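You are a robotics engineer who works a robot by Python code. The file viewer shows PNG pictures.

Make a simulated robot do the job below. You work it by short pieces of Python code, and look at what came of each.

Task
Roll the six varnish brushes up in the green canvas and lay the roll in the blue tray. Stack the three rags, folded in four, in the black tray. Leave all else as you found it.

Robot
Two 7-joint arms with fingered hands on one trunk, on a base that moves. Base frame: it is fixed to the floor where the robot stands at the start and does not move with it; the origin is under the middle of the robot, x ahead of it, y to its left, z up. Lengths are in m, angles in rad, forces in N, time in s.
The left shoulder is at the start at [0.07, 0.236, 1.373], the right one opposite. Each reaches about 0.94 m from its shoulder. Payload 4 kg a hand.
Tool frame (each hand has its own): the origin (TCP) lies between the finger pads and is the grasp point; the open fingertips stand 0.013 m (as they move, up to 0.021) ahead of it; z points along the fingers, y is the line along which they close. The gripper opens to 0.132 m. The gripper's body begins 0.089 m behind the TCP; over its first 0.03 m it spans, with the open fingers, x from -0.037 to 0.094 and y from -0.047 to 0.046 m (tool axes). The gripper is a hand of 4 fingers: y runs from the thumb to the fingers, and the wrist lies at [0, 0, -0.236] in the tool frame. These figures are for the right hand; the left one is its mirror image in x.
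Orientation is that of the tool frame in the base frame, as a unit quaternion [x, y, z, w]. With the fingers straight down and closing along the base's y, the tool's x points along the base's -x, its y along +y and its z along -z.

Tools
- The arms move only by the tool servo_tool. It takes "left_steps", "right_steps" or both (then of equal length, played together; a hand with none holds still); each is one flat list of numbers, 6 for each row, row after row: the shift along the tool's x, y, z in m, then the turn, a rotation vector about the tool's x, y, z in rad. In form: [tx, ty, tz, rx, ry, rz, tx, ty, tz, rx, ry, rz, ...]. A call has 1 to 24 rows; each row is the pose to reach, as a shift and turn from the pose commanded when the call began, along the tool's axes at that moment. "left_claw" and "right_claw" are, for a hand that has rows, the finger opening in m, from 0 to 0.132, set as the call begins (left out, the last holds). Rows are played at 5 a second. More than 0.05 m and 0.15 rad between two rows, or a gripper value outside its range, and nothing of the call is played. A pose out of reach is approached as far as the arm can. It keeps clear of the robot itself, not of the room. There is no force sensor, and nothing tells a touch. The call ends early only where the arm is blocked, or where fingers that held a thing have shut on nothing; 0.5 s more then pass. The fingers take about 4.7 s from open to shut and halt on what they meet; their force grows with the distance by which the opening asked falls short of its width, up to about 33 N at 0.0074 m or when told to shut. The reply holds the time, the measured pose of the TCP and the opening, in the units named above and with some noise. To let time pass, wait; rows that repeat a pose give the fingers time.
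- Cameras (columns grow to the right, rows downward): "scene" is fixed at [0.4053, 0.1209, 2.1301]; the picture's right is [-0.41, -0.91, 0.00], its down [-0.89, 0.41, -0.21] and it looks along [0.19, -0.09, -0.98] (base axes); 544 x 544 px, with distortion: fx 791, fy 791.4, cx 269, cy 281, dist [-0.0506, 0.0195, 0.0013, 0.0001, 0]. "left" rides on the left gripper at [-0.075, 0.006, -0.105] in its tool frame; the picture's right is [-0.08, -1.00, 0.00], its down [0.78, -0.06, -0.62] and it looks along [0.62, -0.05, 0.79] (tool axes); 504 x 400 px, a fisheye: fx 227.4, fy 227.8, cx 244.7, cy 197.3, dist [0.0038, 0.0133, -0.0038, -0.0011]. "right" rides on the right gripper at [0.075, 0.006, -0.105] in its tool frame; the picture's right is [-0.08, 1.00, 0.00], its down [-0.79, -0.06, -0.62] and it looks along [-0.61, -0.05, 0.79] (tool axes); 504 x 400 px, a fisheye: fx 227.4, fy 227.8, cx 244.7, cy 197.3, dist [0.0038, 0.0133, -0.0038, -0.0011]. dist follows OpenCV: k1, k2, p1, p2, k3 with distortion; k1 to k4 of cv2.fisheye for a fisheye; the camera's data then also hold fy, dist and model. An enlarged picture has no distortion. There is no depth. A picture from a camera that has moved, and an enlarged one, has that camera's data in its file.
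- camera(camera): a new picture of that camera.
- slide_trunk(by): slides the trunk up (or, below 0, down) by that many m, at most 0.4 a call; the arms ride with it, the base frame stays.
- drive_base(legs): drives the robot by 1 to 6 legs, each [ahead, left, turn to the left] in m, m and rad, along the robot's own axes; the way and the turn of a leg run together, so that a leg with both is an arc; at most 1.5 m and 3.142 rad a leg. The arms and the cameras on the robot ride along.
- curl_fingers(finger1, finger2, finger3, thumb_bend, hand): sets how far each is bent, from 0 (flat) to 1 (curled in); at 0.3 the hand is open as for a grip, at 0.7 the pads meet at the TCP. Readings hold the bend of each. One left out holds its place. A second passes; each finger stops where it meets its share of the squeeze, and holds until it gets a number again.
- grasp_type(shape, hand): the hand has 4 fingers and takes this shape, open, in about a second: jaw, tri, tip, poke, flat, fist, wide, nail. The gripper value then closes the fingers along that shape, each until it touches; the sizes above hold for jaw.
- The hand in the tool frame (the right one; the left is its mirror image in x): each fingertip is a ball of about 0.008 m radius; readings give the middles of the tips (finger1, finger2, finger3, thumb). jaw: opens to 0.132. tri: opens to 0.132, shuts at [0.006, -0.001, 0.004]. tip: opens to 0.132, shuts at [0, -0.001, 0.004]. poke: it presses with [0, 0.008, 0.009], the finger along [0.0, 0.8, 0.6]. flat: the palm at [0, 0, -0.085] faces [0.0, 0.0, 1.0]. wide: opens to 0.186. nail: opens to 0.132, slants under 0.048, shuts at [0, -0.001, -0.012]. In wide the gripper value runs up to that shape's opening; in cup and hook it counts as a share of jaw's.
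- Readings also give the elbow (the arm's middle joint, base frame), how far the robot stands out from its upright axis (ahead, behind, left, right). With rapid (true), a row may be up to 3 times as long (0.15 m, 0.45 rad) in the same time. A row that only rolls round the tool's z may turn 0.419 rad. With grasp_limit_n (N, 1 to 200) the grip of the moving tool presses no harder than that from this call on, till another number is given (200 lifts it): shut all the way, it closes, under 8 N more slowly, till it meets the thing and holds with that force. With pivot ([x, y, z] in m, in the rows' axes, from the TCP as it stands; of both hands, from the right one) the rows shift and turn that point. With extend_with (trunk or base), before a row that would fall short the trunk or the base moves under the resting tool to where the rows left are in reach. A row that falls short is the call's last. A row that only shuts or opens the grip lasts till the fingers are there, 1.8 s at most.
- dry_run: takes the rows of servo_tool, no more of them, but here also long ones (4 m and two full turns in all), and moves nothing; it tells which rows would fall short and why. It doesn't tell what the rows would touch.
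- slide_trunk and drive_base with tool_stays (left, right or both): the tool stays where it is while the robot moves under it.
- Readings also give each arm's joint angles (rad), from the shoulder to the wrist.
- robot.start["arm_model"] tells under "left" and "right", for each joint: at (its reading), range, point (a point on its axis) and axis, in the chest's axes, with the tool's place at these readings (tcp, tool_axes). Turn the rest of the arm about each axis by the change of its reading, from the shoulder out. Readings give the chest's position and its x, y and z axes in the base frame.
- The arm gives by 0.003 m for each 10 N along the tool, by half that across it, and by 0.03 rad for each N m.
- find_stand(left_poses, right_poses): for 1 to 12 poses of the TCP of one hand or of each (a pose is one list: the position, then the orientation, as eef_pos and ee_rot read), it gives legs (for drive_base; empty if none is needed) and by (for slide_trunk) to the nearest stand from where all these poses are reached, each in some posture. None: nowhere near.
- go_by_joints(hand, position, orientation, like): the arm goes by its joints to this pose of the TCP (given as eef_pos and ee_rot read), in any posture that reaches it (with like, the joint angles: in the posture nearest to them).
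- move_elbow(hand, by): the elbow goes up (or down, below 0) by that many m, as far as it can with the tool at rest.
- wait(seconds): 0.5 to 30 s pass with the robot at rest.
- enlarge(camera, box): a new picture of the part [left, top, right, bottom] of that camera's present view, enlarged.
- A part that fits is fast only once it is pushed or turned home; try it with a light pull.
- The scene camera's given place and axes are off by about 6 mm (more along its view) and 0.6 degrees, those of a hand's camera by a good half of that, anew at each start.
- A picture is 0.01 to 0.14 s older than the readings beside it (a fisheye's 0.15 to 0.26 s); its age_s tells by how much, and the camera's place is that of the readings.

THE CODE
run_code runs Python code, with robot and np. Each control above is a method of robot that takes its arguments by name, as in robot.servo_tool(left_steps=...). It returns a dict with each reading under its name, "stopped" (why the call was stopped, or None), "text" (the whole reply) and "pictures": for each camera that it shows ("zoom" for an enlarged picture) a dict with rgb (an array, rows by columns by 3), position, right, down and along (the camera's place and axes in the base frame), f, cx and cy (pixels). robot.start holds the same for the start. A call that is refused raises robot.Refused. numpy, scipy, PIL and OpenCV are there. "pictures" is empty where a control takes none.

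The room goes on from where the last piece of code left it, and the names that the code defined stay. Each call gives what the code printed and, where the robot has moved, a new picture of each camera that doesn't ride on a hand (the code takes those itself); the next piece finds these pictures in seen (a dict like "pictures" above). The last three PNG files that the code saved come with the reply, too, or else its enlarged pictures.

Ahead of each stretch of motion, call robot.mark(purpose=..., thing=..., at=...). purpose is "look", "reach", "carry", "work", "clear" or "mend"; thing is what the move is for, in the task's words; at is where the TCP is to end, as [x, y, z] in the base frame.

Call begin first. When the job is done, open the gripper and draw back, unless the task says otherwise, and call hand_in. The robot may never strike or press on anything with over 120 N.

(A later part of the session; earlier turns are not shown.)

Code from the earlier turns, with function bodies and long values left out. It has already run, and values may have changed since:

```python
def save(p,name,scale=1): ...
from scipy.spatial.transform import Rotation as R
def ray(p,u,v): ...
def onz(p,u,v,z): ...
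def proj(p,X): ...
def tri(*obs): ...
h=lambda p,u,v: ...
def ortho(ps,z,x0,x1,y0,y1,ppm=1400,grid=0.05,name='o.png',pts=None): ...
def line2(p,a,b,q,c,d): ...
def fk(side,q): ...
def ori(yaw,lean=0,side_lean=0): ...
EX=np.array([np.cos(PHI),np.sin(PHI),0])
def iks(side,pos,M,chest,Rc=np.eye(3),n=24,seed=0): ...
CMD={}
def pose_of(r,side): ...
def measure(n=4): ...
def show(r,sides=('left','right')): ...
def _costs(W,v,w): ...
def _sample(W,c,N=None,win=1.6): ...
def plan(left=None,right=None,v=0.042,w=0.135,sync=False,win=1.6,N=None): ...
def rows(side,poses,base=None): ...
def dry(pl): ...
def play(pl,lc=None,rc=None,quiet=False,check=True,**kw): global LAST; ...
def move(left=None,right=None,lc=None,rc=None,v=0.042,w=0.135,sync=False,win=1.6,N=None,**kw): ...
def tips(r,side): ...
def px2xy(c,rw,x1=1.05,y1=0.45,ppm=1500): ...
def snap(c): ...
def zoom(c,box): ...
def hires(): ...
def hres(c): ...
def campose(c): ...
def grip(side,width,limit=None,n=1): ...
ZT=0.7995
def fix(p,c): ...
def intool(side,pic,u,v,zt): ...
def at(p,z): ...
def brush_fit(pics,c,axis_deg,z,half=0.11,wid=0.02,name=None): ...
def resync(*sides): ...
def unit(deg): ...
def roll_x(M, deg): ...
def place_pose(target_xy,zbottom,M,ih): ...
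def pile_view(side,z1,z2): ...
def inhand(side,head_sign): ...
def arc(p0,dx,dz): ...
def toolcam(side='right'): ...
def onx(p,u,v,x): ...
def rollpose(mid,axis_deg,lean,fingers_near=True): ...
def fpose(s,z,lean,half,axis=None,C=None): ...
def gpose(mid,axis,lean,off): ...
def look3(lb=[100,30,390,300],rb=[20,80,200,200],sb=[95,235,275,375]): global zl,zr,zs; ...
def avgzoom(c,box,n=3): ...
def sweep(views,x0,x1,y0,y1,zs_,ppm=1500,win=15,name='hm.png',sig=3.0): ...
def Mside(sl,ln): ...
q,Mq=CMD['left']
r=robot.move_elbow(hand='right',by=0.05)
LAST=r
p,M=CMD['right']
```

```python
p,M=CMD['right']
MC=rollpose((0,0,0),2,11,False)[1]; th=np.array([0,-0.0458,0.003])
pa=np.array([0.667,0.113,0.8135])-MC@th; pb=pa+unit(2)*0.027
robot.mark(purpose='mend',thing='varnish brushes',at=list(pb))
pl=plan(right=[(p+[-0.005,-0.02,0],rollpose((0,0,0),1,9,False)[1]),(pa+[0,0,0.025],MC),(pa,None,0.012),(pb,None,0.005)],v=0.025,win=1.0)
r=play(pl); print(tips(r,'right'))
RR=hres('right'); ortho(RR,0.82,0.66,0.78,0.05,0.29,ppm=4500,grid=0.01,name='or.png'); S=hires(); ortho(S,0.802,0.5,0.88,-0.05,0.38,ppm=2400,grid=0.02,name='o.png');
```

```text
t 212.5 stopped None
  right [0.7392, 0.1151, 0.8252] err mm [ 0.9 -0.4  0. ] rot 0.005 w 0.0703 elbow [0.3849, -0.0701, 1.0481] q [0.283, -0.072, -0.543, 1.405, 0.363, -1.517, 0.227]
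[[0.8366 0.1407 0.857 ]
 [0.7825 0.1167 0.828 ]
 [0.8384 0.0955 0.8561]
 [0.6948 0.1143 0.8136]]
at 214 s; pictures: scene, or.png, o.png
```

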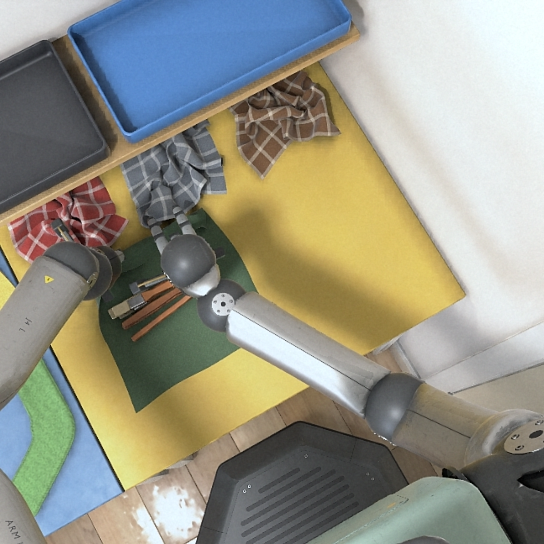

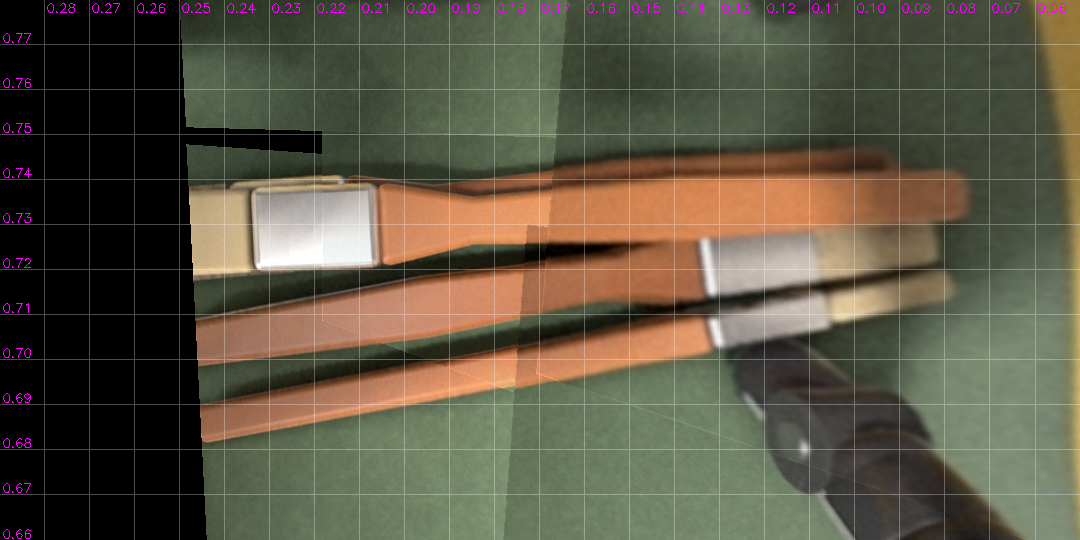

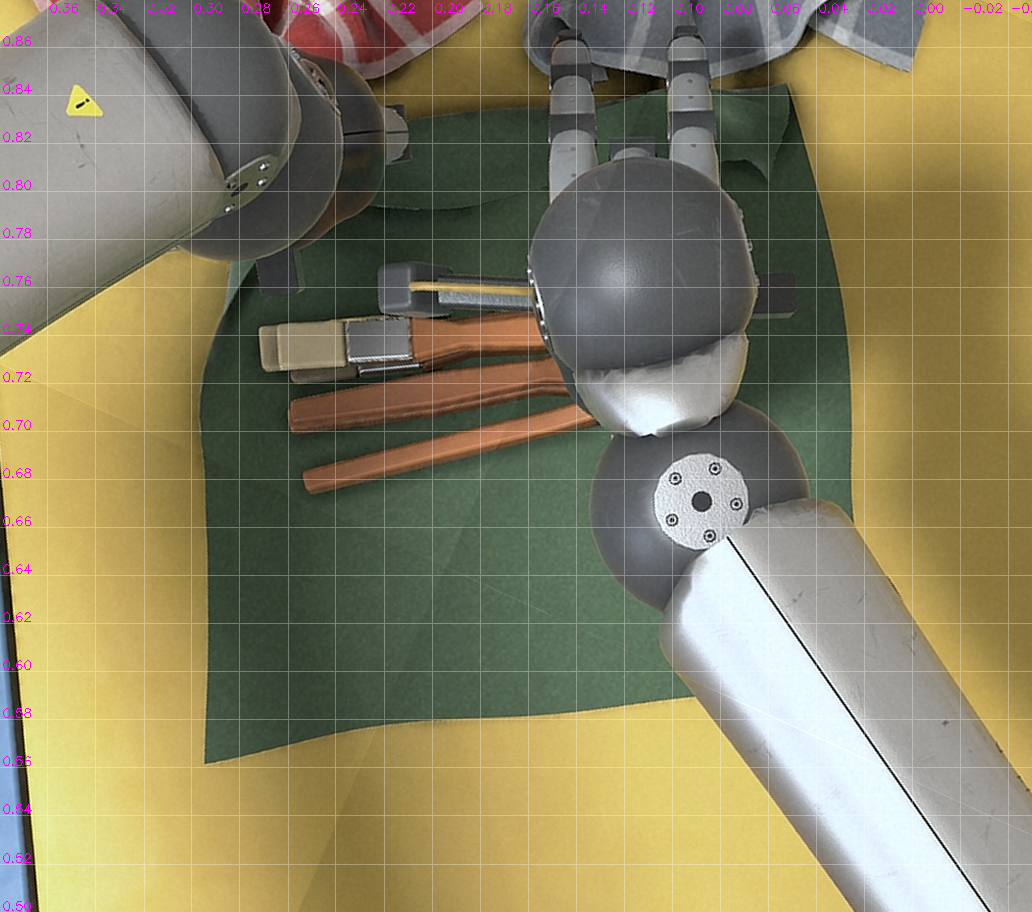

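```python
import inspect
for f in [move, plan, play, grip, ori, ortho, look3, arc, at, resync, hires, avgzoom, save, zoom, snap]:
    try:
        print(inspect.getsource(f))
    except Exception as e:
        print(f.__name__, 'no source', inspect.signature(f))
print(CMD)
S=hires()
print(type(S), len(S))
```

```text
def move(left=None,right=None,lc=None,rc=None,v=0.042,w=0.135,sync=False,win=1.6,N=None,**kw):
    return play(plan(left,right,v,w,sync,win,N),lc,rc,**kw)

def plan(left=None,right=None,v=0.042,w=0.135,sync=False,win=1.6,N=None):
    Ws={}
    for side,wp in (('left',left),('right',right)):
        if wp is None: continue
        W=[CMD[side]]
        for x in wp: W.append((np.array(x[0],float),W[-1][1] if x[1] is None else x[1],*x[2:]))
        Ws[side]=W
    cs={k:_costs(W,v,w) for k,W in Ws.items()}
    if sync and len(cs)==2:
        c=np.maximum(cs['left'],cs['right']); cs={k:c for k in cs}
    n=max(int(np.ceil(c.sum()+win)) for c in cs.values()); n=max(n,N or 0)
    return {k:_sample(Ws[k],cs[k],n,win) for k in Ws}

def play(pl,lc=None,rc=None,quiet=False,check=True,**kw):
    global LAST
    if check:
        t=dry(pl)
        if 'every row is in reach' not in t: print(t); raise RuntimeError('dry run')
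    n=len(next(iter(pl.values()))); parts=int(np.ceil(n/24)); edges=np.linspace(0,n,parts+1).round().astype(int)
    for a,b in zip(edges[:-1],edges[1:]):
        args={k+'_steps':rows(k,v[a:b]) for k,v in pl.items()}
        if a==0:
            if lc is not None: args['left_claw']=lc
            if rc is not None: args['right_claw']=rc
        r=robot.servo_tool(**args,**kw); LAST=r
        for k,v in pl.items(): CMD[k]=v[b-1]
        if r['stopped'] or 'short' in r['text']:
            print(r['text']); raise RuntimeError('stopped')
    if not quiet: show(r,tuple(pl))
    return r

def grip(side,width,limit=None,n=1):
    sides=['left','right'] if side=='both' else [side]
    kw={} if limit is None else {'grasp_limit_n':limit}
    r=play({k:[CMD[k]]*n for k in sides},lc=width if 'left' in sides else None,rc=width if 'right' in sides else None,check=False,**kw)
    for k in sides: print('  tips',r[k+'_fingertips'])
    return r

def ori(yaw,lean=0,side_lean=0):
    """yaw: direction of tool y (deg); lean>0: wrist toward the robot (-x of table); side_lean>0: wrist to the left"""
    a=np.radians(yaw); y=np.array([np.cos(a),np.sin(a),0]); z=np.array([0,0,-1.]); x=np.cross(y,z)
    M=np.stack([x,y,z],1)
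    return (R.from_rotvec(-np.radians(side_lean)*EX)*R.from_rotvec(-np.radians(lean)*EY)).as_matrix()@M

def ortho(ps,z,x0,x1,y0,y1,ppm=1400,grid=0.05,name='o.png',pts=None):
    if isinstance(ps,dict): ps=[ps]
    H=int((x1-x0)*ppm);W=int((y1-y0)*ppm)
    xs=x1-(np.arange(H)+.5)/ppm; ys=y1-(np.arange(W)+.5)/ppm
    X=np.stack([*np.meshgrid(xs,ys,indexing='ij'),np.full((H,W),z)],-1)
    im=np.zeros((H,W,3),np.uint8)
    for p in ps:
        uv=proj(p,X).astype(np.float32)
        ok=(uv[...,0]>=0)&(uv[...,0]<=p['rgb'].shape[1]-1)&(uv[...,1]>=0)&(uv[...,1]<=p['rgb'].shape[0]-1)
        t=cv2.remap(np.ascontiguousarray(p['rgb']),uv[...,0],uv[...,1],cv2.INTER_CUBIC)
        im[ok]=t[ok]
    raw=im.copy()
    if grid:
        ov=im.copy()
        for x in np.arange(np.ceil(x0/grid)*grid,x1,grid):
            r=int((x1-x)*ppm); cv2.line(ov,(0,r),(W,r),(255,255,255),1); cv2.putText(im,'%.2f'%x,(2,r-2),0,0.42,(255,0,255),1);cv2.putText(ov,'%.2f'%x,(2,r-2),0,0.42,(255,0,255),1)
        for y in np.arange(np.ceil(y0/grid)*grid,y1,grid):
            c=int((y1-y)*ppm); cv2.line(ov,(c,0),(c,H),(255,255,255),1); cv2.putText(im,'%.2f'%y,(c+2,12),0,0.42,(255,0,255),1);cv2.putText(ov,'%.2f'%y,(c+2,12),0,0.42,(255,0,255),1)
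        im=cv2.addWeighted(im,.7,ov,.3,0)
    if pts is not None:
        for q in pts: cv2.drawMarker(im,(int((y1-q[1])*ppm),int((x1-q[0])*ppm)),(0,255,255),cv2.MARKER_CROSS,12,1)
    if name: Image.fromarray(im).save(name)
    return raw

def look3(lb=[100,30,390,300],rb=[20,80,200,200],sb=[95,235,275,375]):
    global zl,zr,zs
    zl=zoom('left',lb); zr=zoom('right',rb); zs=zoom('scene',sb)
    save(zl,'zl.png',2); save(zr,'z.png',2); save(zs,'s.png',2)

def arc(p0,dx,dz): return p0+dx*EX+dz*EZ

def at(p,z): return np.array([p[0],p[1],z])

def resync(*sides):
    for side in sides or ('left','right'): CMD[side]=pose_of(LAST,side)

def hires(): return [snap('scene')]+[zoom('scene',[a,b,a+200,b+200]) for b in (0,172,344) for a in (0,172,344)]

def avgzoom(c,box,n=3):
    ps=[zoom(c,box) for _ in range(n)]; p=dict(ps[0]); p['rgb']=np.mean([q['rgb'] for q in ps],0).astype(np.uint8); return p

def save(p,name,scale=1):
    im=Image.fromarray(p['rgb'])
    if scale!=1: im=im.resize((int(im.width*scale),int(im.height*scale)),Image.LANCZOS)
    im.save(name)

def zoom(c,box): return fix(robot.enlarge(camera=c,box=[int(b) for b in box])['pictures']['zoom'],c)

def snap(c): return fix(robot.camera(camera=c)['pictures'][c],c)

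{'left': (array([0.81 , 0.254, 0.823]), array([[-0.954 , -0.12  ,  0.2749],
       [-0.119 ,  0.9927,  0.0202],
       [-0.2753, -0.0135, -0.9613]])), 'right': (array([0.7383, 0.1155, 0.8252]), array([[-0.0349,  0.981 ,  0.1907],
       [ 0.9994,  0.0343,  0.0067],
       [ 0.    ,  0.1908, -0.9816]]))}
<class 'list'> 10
at 214 s; pictures: 671_zoom.png, 672_zoom.png, 673_zoom.png
```

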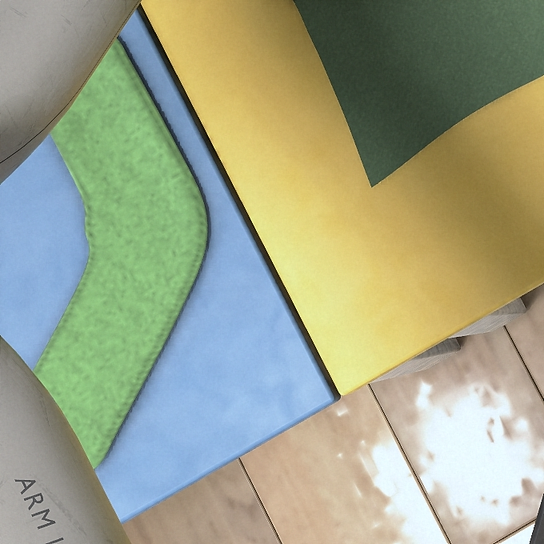

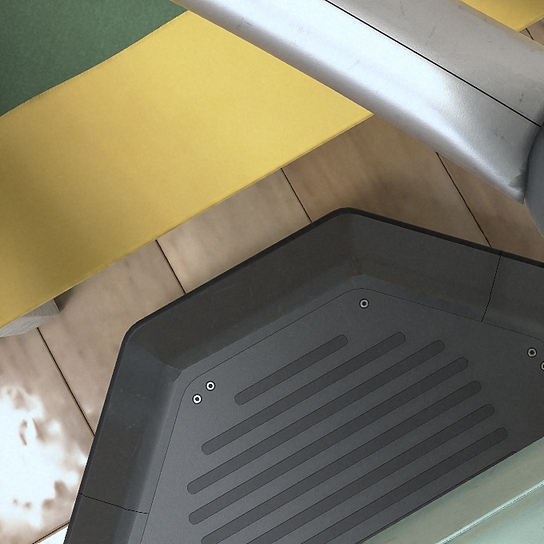

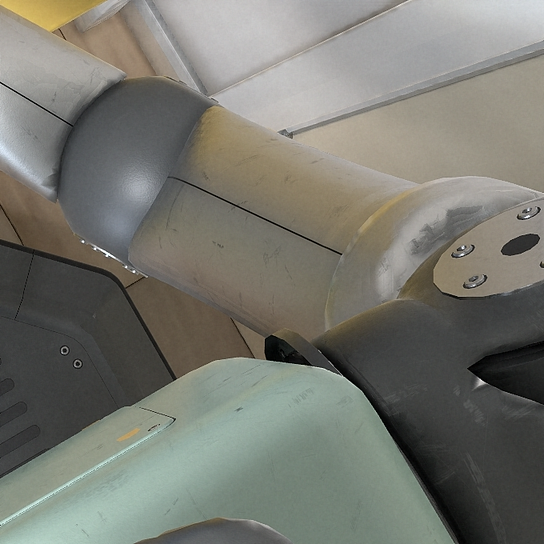

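```python
save(S[0],'s.png',2)
pl_=snap('left'); pr_=snap('right')
save(pl_,'zl.png',2); save(pr_,'z.png',2)
print({k:v for k,v in LAST.items() if k not in('pictures','text')})
```

```text
{'stopped': None, 'clock': 212.5, 'left_eef_pos': [0.8103, 0.2537, 0.8225], 'left_ee_rot': [-0.061, 0.988, 0.0, 0.14], 'left_width': 0.0, 'left_shape': 'tip', 'left_bend': [0.16, 0.71, 0.27, 0.7], 'left_fingertips': [[-0.0222, 0.0872, 0.0008], [0.0006, 0.0046, 0.0055], [0.0228, 0.0772, 0.0041], [0.0001, -0.0123, 0.0049]], 'left_joint angles': [1.368, 0.206, -2.105, 1.141, -0.81, -0.197, -2.1], 'left_elbow': [0.562, 0.419, 1.287], 'right_eef_pos': [0.7392, 0.1151, 0.8252], 'right_ee_rot': [0.693, 0.715, 0.07, 0.065], 'right_width': 0.0703, 'right_shape': 'tip', 'right_bend': [0.01, 0.49, 0.01, 0.49], 'right_fingertips': [[0.0226, 0.1024, -0.0125], [0.0002, 0.0431, 0.0055], [-0.0226, 0.1026, -0.0117], [0.0006, -0.0458, 0.0029]], 'right_joint angles': [0.283, -0.072, -0.543, 1.405, 0.363, -1.517, 0.227], 'right_elbow': [0.3849, -0.0701, 1.0481], "right joints allow a turn about the tool's z of": [0.698, -6.109], 'trunk travel left (down, up)': [-0.851, 0.089], 'robot x, y, heading': [0.1815, 0.1121, 0.073], 'stands out': [0.7, 0.29, 0.36, 0.3], 'chest position': [0.1839, 0.1099, 1.3719], 'chest axes': [[0.9973, 0.074, -0.0037], [-0.074, 0.9973, -0.0004], [0.0037, 0.0006, 1.0]]}
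at 214 s; pictures: s.png, zl.png, z.png
```

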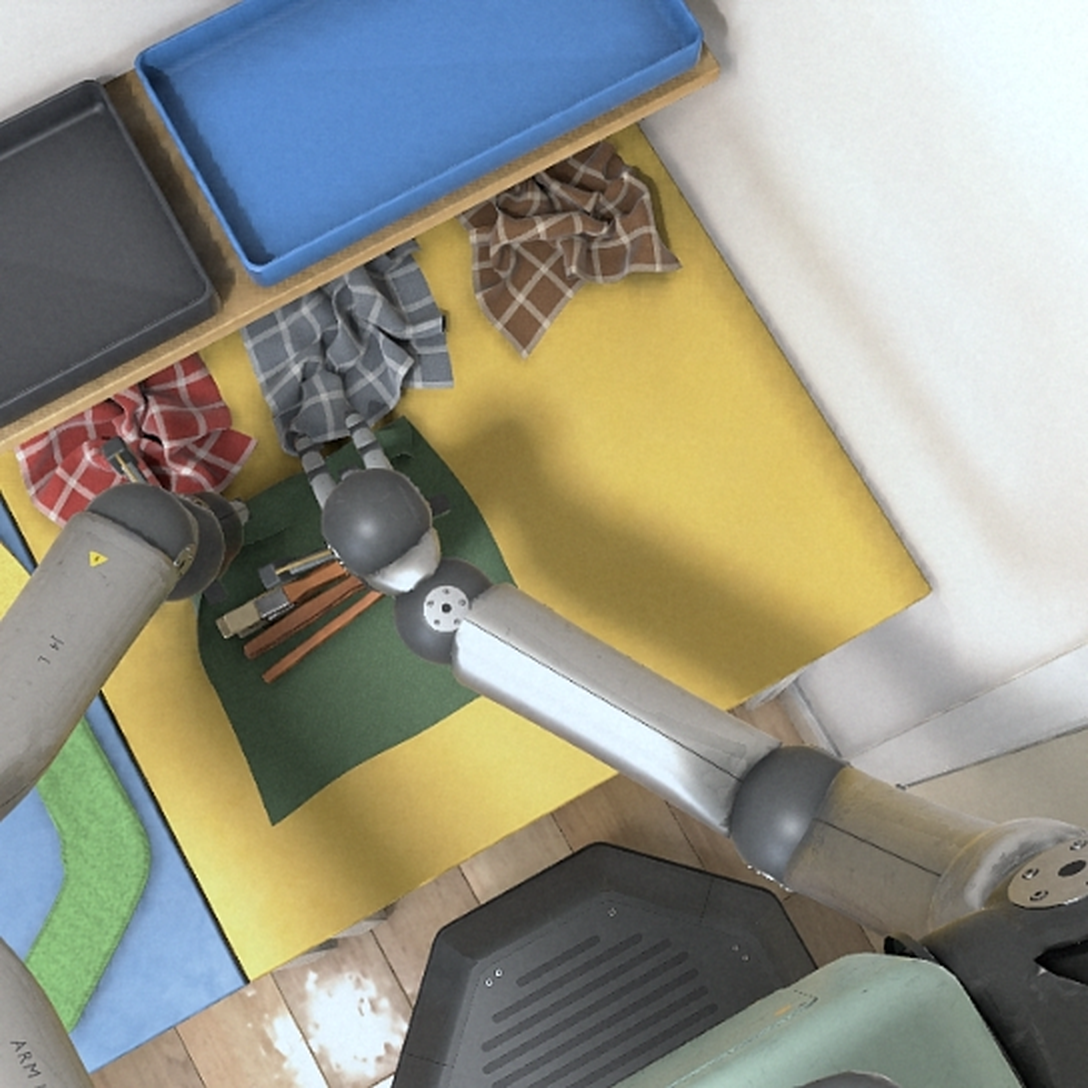

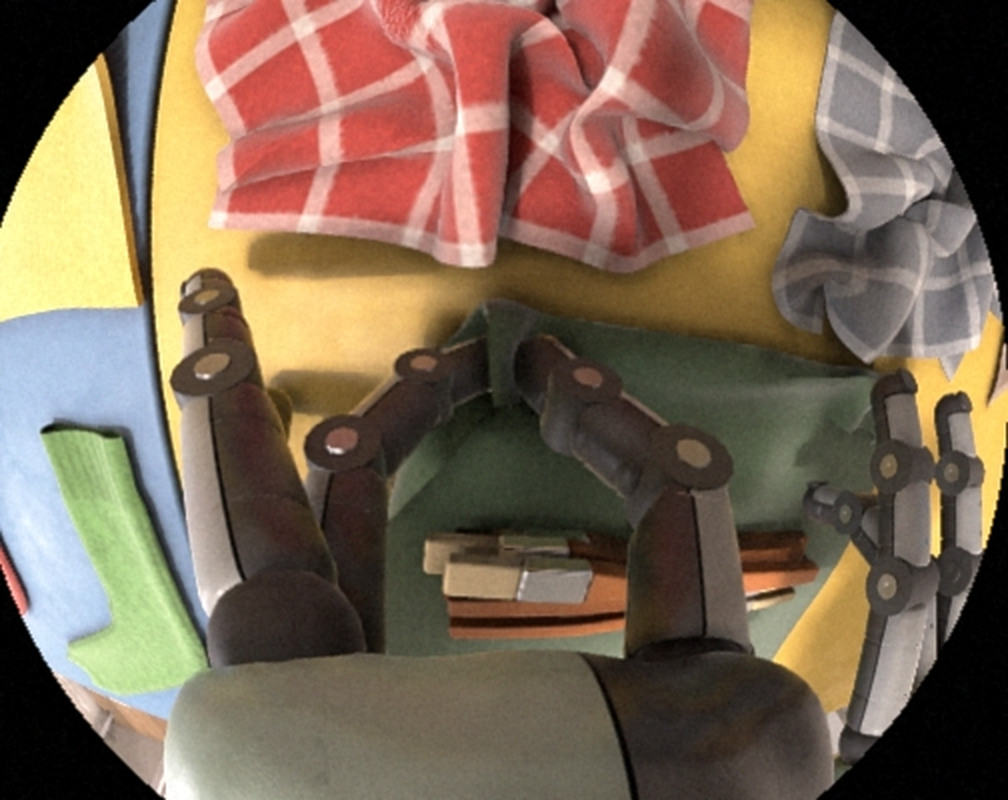

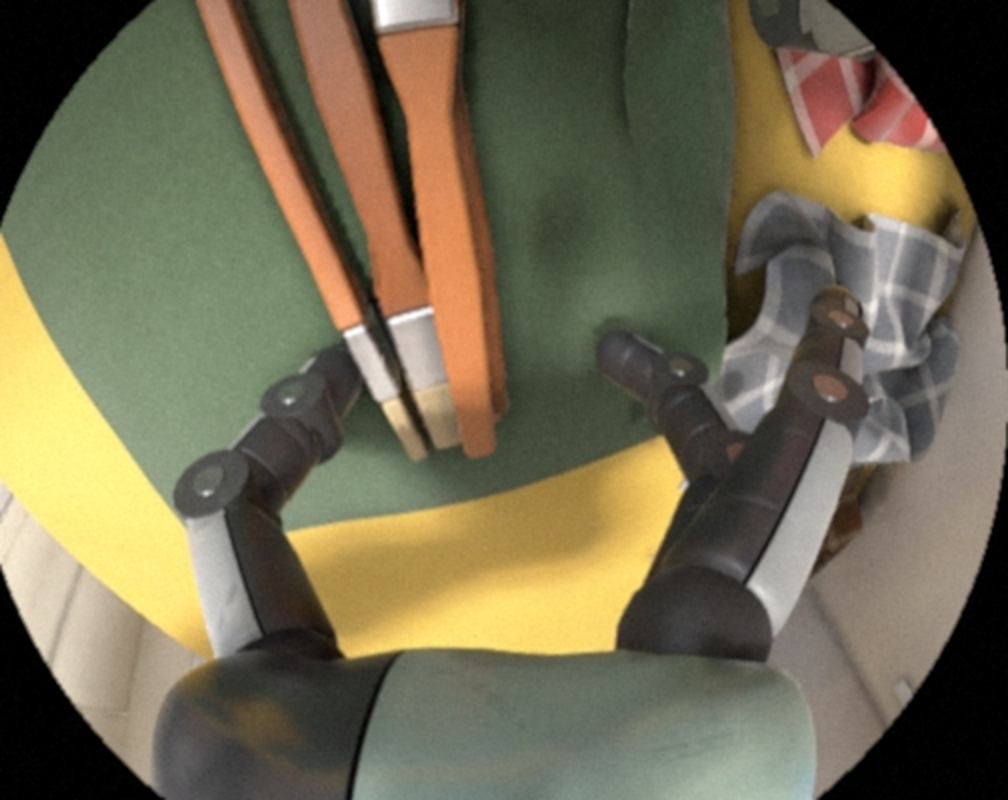

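```python
ortho(S,ZT+0.003,0.50,0.92,-0.06,0.36,ppm=2200,grid=0.02,name='o.png')
zl=zoom('left',[170,120,430,340]); save(zl,'zl.png',2)
zr=zoom('right',[60,0,380,290]); save(zr,'z.png',2)
```

```text
at 214 s; pictures: o.png, zl.png, z.png
```

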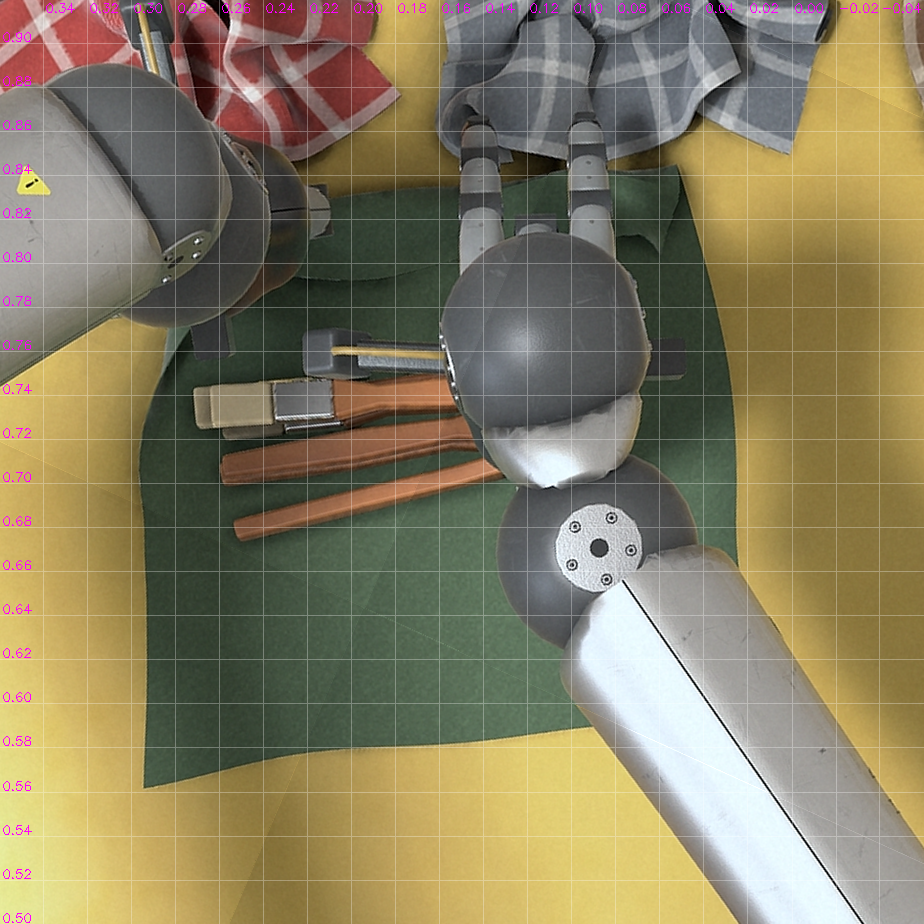

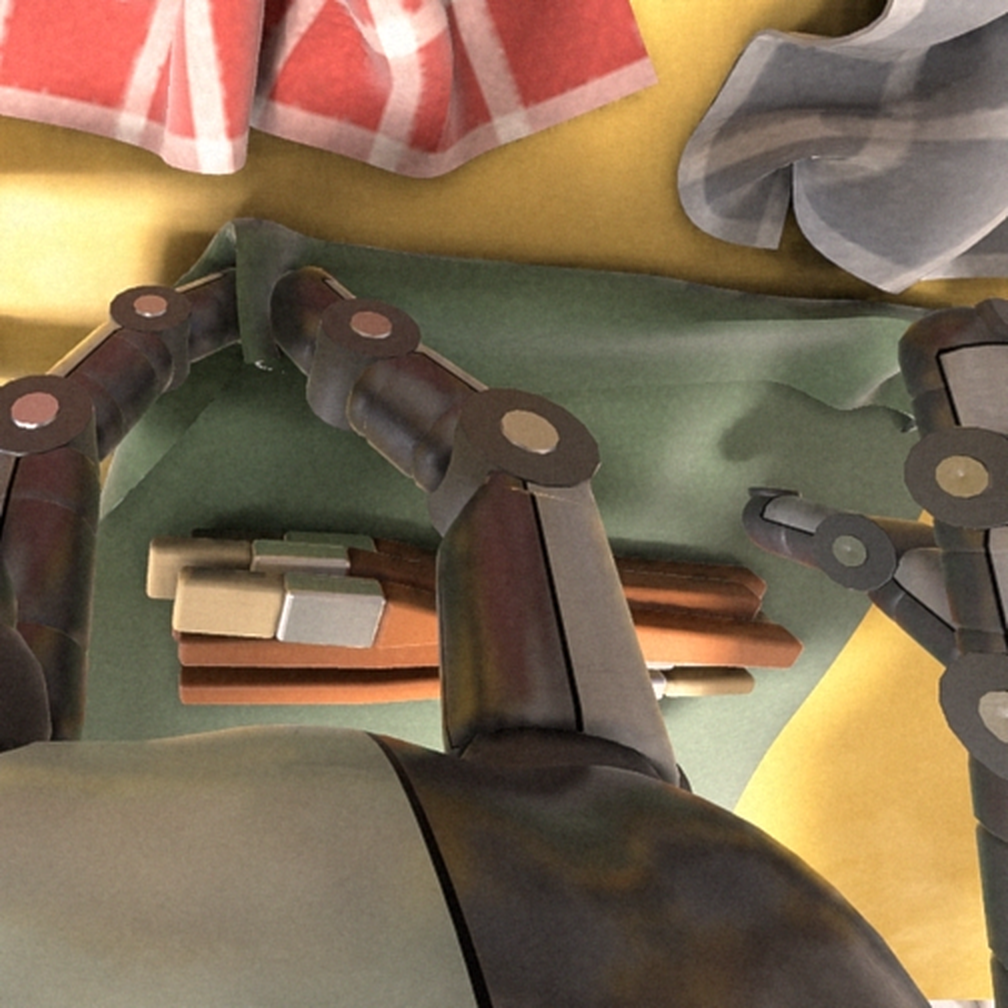

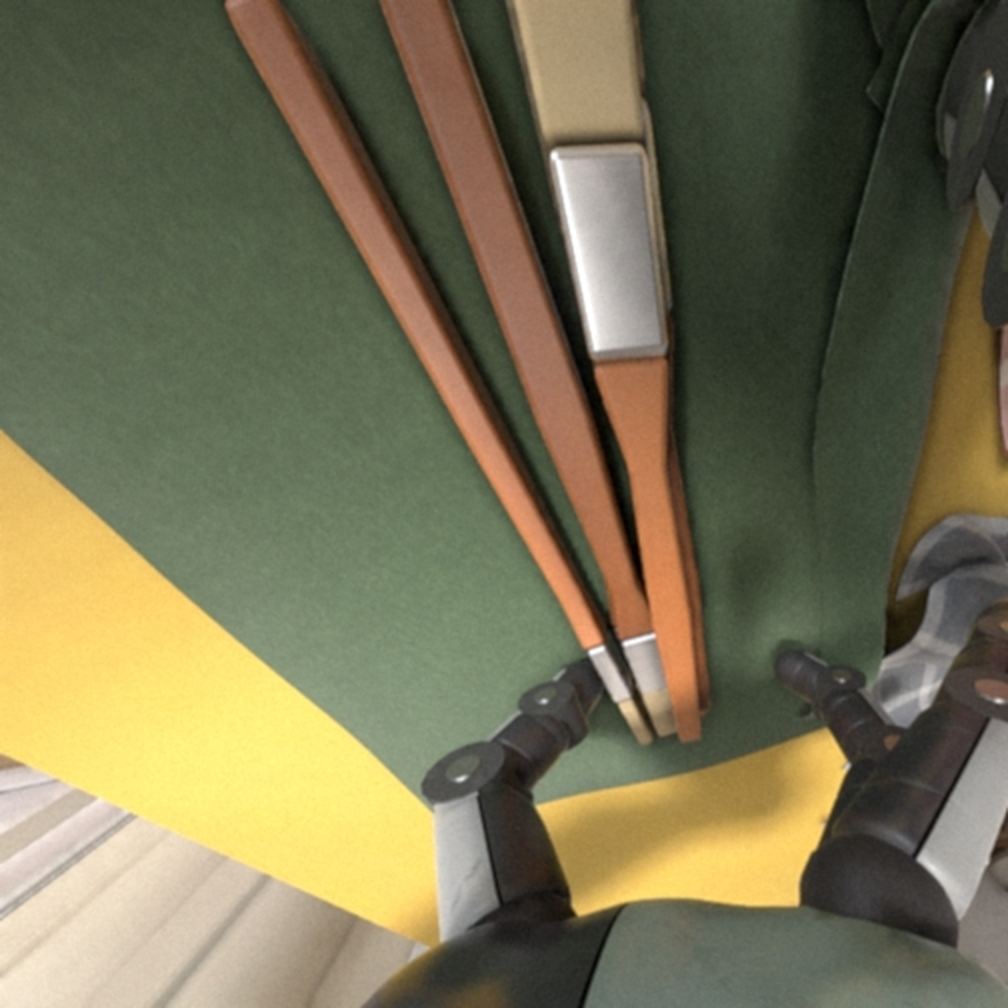

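```python
for nm,(u,v,z) in {'prot end far top':(150,541,0.820),'prot end near top':(147,597,0.820),'top end far':(183,570,0.8285),'top end near':(174,630,0.8285),'mid tail':(180,665,0.819),'near tail':(181,702,0.817),'top right end':(800,650,0.8285),'mid right end':(765,585,0.820)}.items():
    print(nm,onz(zl,u/2,v/2,z).round(4))
ortho([pl_],0.818,0.64,0.86,0.14,0.36,ppm=3500,grid=0.01,name='o.png')
ortho([pr_],ZT+0.002,0.54,0.86,-0.04,0.30,ppm=2500,grid=0.02,name='o2.png');
```

```text
prot end far top [0.7455 0.2665 0.82  ]
prot end near top [0.7268 0.2647 0.82  ]
top end far [0.7451 0.2575 0.8285]
top end near [0.7253 0.2566 0.8285]
mid tail [0.7021 0.2517 0.819 ]
near tail [0.6846 0.2487 0.817 ]
top right end [0.7448 0.0837 0.8285]
mid right end [0.7584 0.0944 0.82  ]
at 214 s; pictures: o.png, o2.png
```

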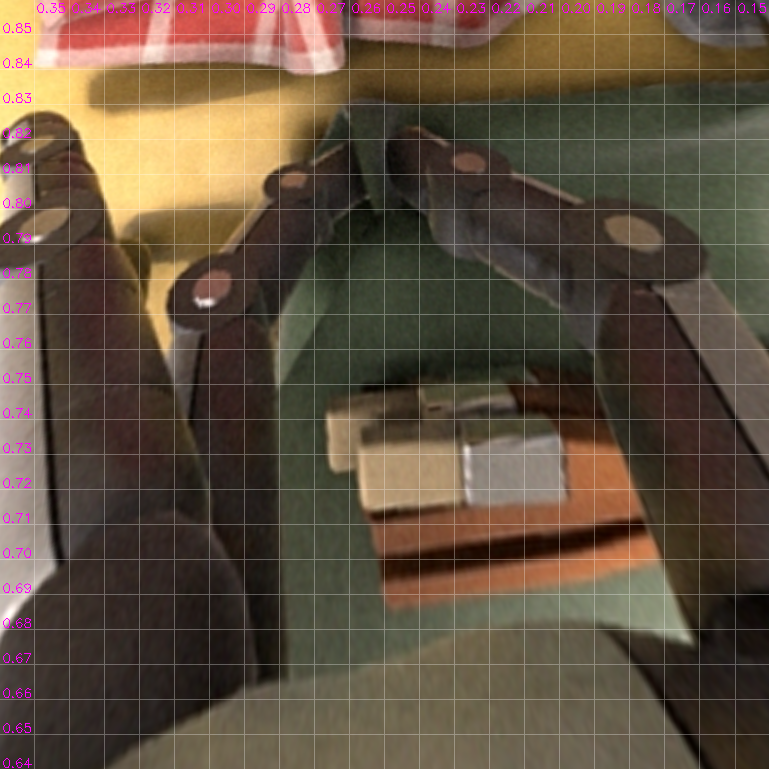

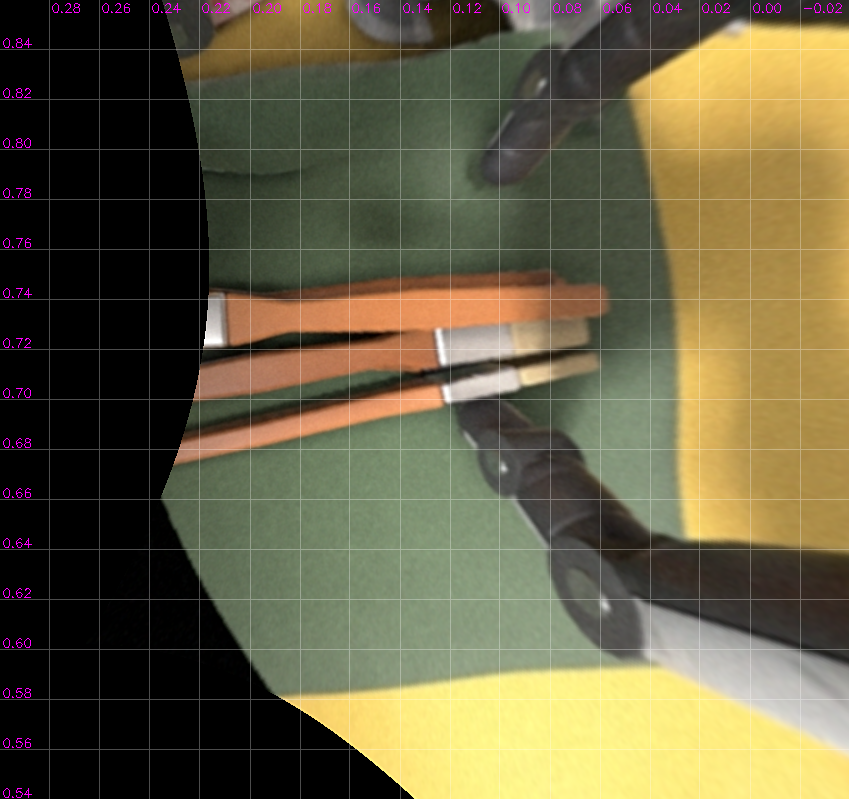

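```python
robot.mark(purpose='reach',thing='varnish brushes (left end of the pile) and near edge of the green canvas',at=[0.685,0.287,0.822])
L=[([0.810,0.254,0.821],None,None,3.0),([0.806,0.256,0.850],None,0.02),([0.775,0.266,0.872],ori(78,10)),([0.700,0.288,0.862],ori(12,2)),([0.6845,0.288,0.838],ori(4,1),0.016)]
Rr=[([0.733,0.1155,0.829],None,0.008),([0.728,0.114,0.868],None,0.025),([0.68,0.085,0.885],ori(-28,12)),([0.604,0.046,0.870],ori(-86,15),None,8)]
pl=plan(L,Rr); print(len(pl['left'])); print(dry(pl))
```

```text
20
left hand would fall short: row 17, 18, 19, 20 (row 17: joint 3, 7 at its end (1 is at the shoulder); short by 0.009 m and 0.14 rad; another posture of the arm reaches the last pose; with extend_with the robot looks for a place from which the rows are in reach)
left fingertips at the last pose, as now bent (base frame): [[0.773, 0.271, 0.839], [0.69, 0.288, 0.832], [0.76, 0.316, 0.835], [0.673, 0.286, 0.832]]
right fingertips at the last pose, as now bent (base frame): [[0.631, -0.056, 0.886], [0.609, 0.002, 0.864], [0.586, -0.059, 0.875], [0.602, 0.09, 0.866]]
at 214 s; pictures: scene
```

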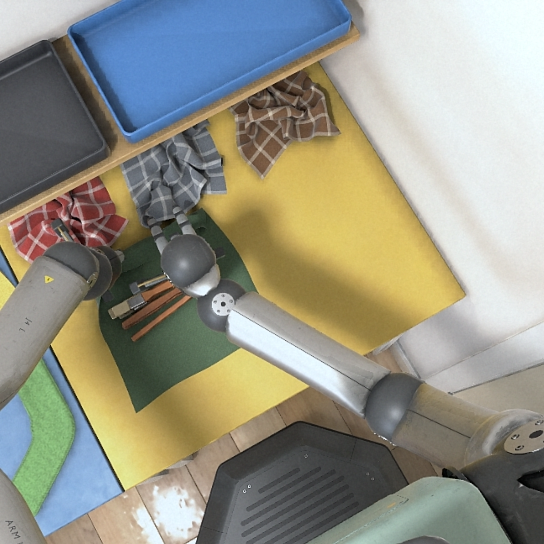

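```python
L=[([0.810,0.254,0.821],None,None,3.0),([0.806,0.256,0.850],None,0.02),([0.775,0.266,0.872],ori(114,10)),([0.700,0.288,0.862],ori(176,2)),([0.685,0.288,0.838],ori(184,0),0.016)]
pl=plan(L,Rr); print(len(pl['left'])); t=dry(pl); print(t)
if 'every row is in reach' in t:
    r=play(pl,lc=0.085,check=False)
    print(tips(r,'left').round(4))
    pl_=snap('left'); pr_=snap('right'); save(pl_,'zl.png',2); save(pr_,'z.png',2)
```

```text
19
every row is in reach
left fingertips at the last pose, as now bent (base frame): [[0.597, 0.304, 0.838], [0.68, 0.287, 0.832], [0.61, 0.259, 0.834], [0.697, 0.288, 0.833]]
right fingertips at the last pose, as now bent (base frame): [[0.631, -0.056, 0.886], [0.609, 0.002, 0.864], [0.586, -0.059, 0.875], [0.602, 0.09, 0.866]]
t 218.0 stopped None
  left [0.6855, 0.2873, 0.8371] err mm [ 0.5 -0.7 -0.9] rot 0.006 w 0.0848 elbow [0.524, 0.4969, 1.254] q [1.211, 0.459, -1.721, 1.421, -1.211, -0.276, -0.634]
  right [0.6047, 0.045, 0.8691] err mm [ 0.7 -1.  -0.9] rot 0.004 w 0.0703 elbow [0.341, -0.2141, 1.0451] q [0.152, 0.363, -0.988, 2.0, 1.063, -1.689, 1.543]
[[0.5857 0.3028 0.8455]
 [0.6336 0.2836 0.8317]
 [0.585  0.2568 0.8493]
 [0.7379 0.2916 0.8326]]
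at 218 s; pictures: scene, zl.png, z.png
```

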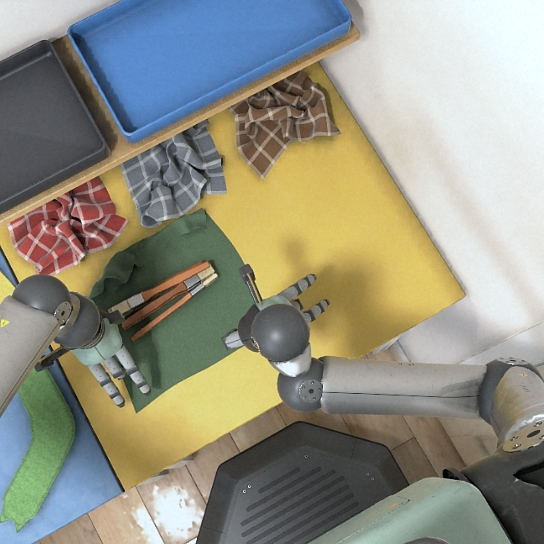

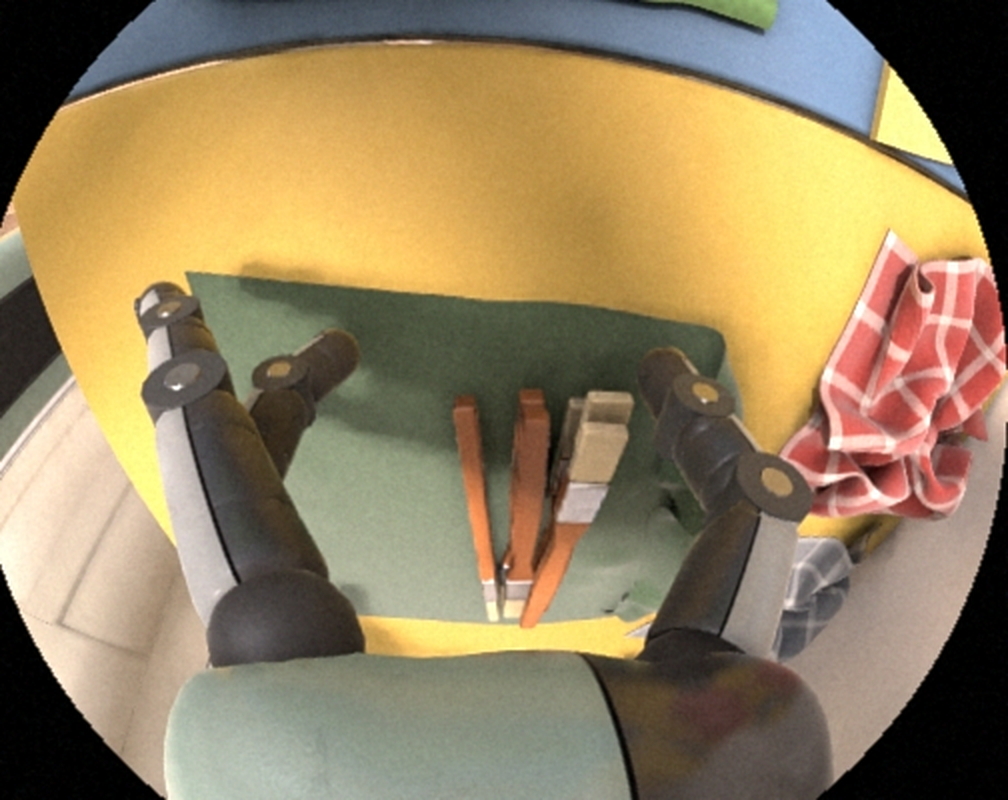

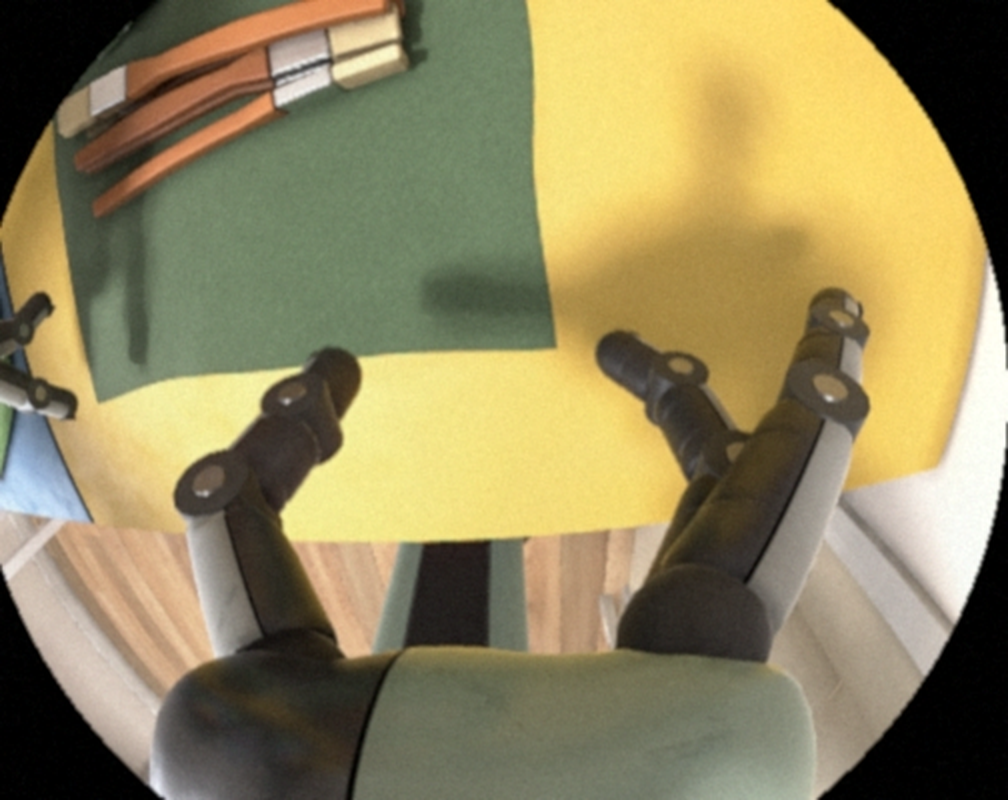

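```python
S=hires()
ortho(S,ZT+0.003,0.52,0.90,-0.04,0.34,ppm=2500,grid=0.02,name='o.png')
zl=zoom('left',[200,140,380,320]); save(zl,'zl.png',2)
pl_=snap('left')
ortho([pl_],0.819,0.64,0.80,0.18,0.32,ppm=5500,grid=0.01,name='o2.png');
pr_=snap('right')
print('R corner',onz(pr_,555/2,347/2,ZT+0.002).round(4),'L corner',onz(pl_,187/2,272/2,0.803).round(4))
```

```text
R corner [0.5914 0.0143 0.8015] L corner [0.5666 0.2942 0.803 ]
at 218 s; pictures: o.png, zl.png, o2.png
```

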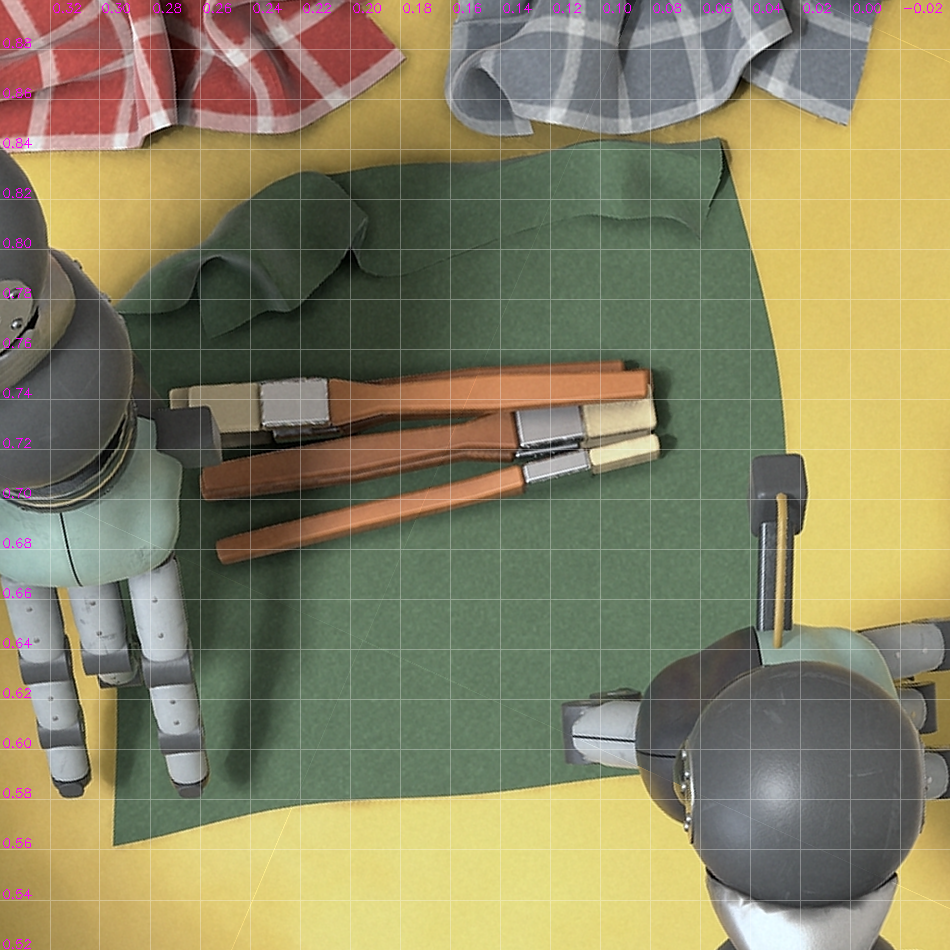

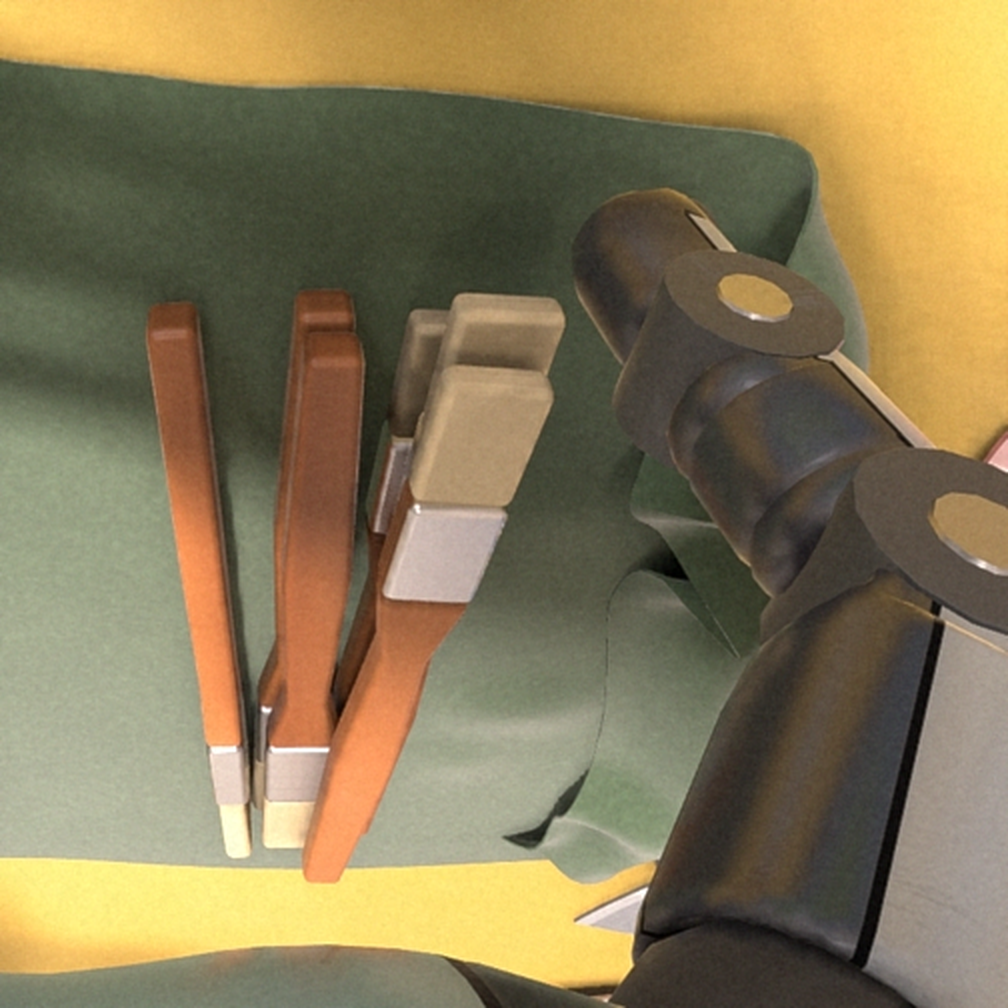

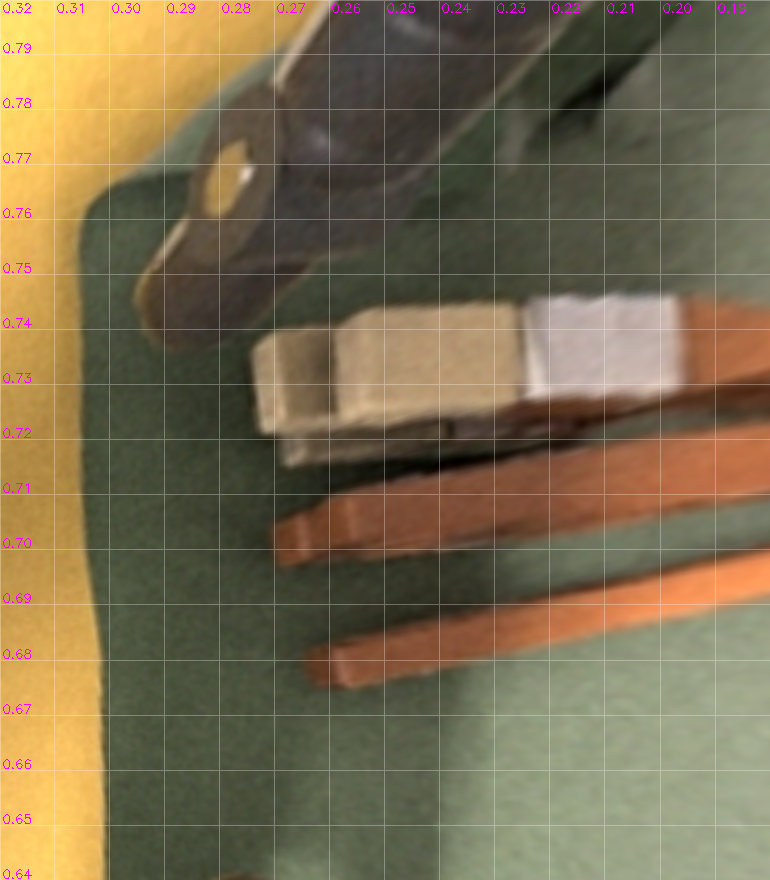

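```python
robot.mark(purpose='work',thing='varnish brushes: square up the pile',at=[0.7115,0.241,0.8185])
zt=0.8185
L=[([0.678,0.286,zt+0.001],None,0.012),([0.678,0.2615,zt],None,0.008),([0.678,0.2615,zt],None,None,0.8),([0.686,0.2645,zt],None,0.008),([0.7005,0.263,zt],None,0.012),([0.7015,0.241,zt],None,0.014)]
Rr=[([0.5985,0.049,0.832],None,0.02)]
r=move(L,Rr,rc=0.030,win=1.2)
r=move([([0.7115,0.241,zt],None,None,6)],lc=0.043,win=1.0,grasp_limit_n=4)
print(tips(r,'left').round(4))
zl=zoom('left',[170,140,350,320]); save(zl,'zl.png',2)
pr_=snap('right'); save(pr_,'z.png',2)
```

```text
t 220.5 stopped None
  left [0.7017, 0.2404, 0.8184] err mm [ 0.2 -0.6 -0.1] rot 0.004 w 0.0848 elbow [0.5399, 0.446, 1.2428] q [1.197, 0.302, -1.747, 1.255, -1.182, -0.255, -0.637]
  right [0.5995, 0.0483, 0.8318] err mm [ 1.  -0.7 -0.2] rot 0.004 w 0.0305 elbow [0.2991, -0.182, 1.0301] q [0.023, 0.251, -0.867, 1.908, 1.061, -1.545, 1.407]
t 223.2 stopped None
  left [0.7118, 0.2405, 0.8179] err mm [ 0.3 -0.5 -0.6] rot 0.005 w 0.0431 elbow [0.543, 0.4399, 1.2441] q [1.201, 0.283, -1.749, 1.204, -1.176, -0.236, -0.665]
[[0.611  0.2563 0.827 ]
 [0.6825 0.2384 0.8134]
 [0.6112 0.2097 0.8295]
 [0.7424 0.243  0.8154]]
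at 223 s; pictures: scene, zl.png, z.png
```

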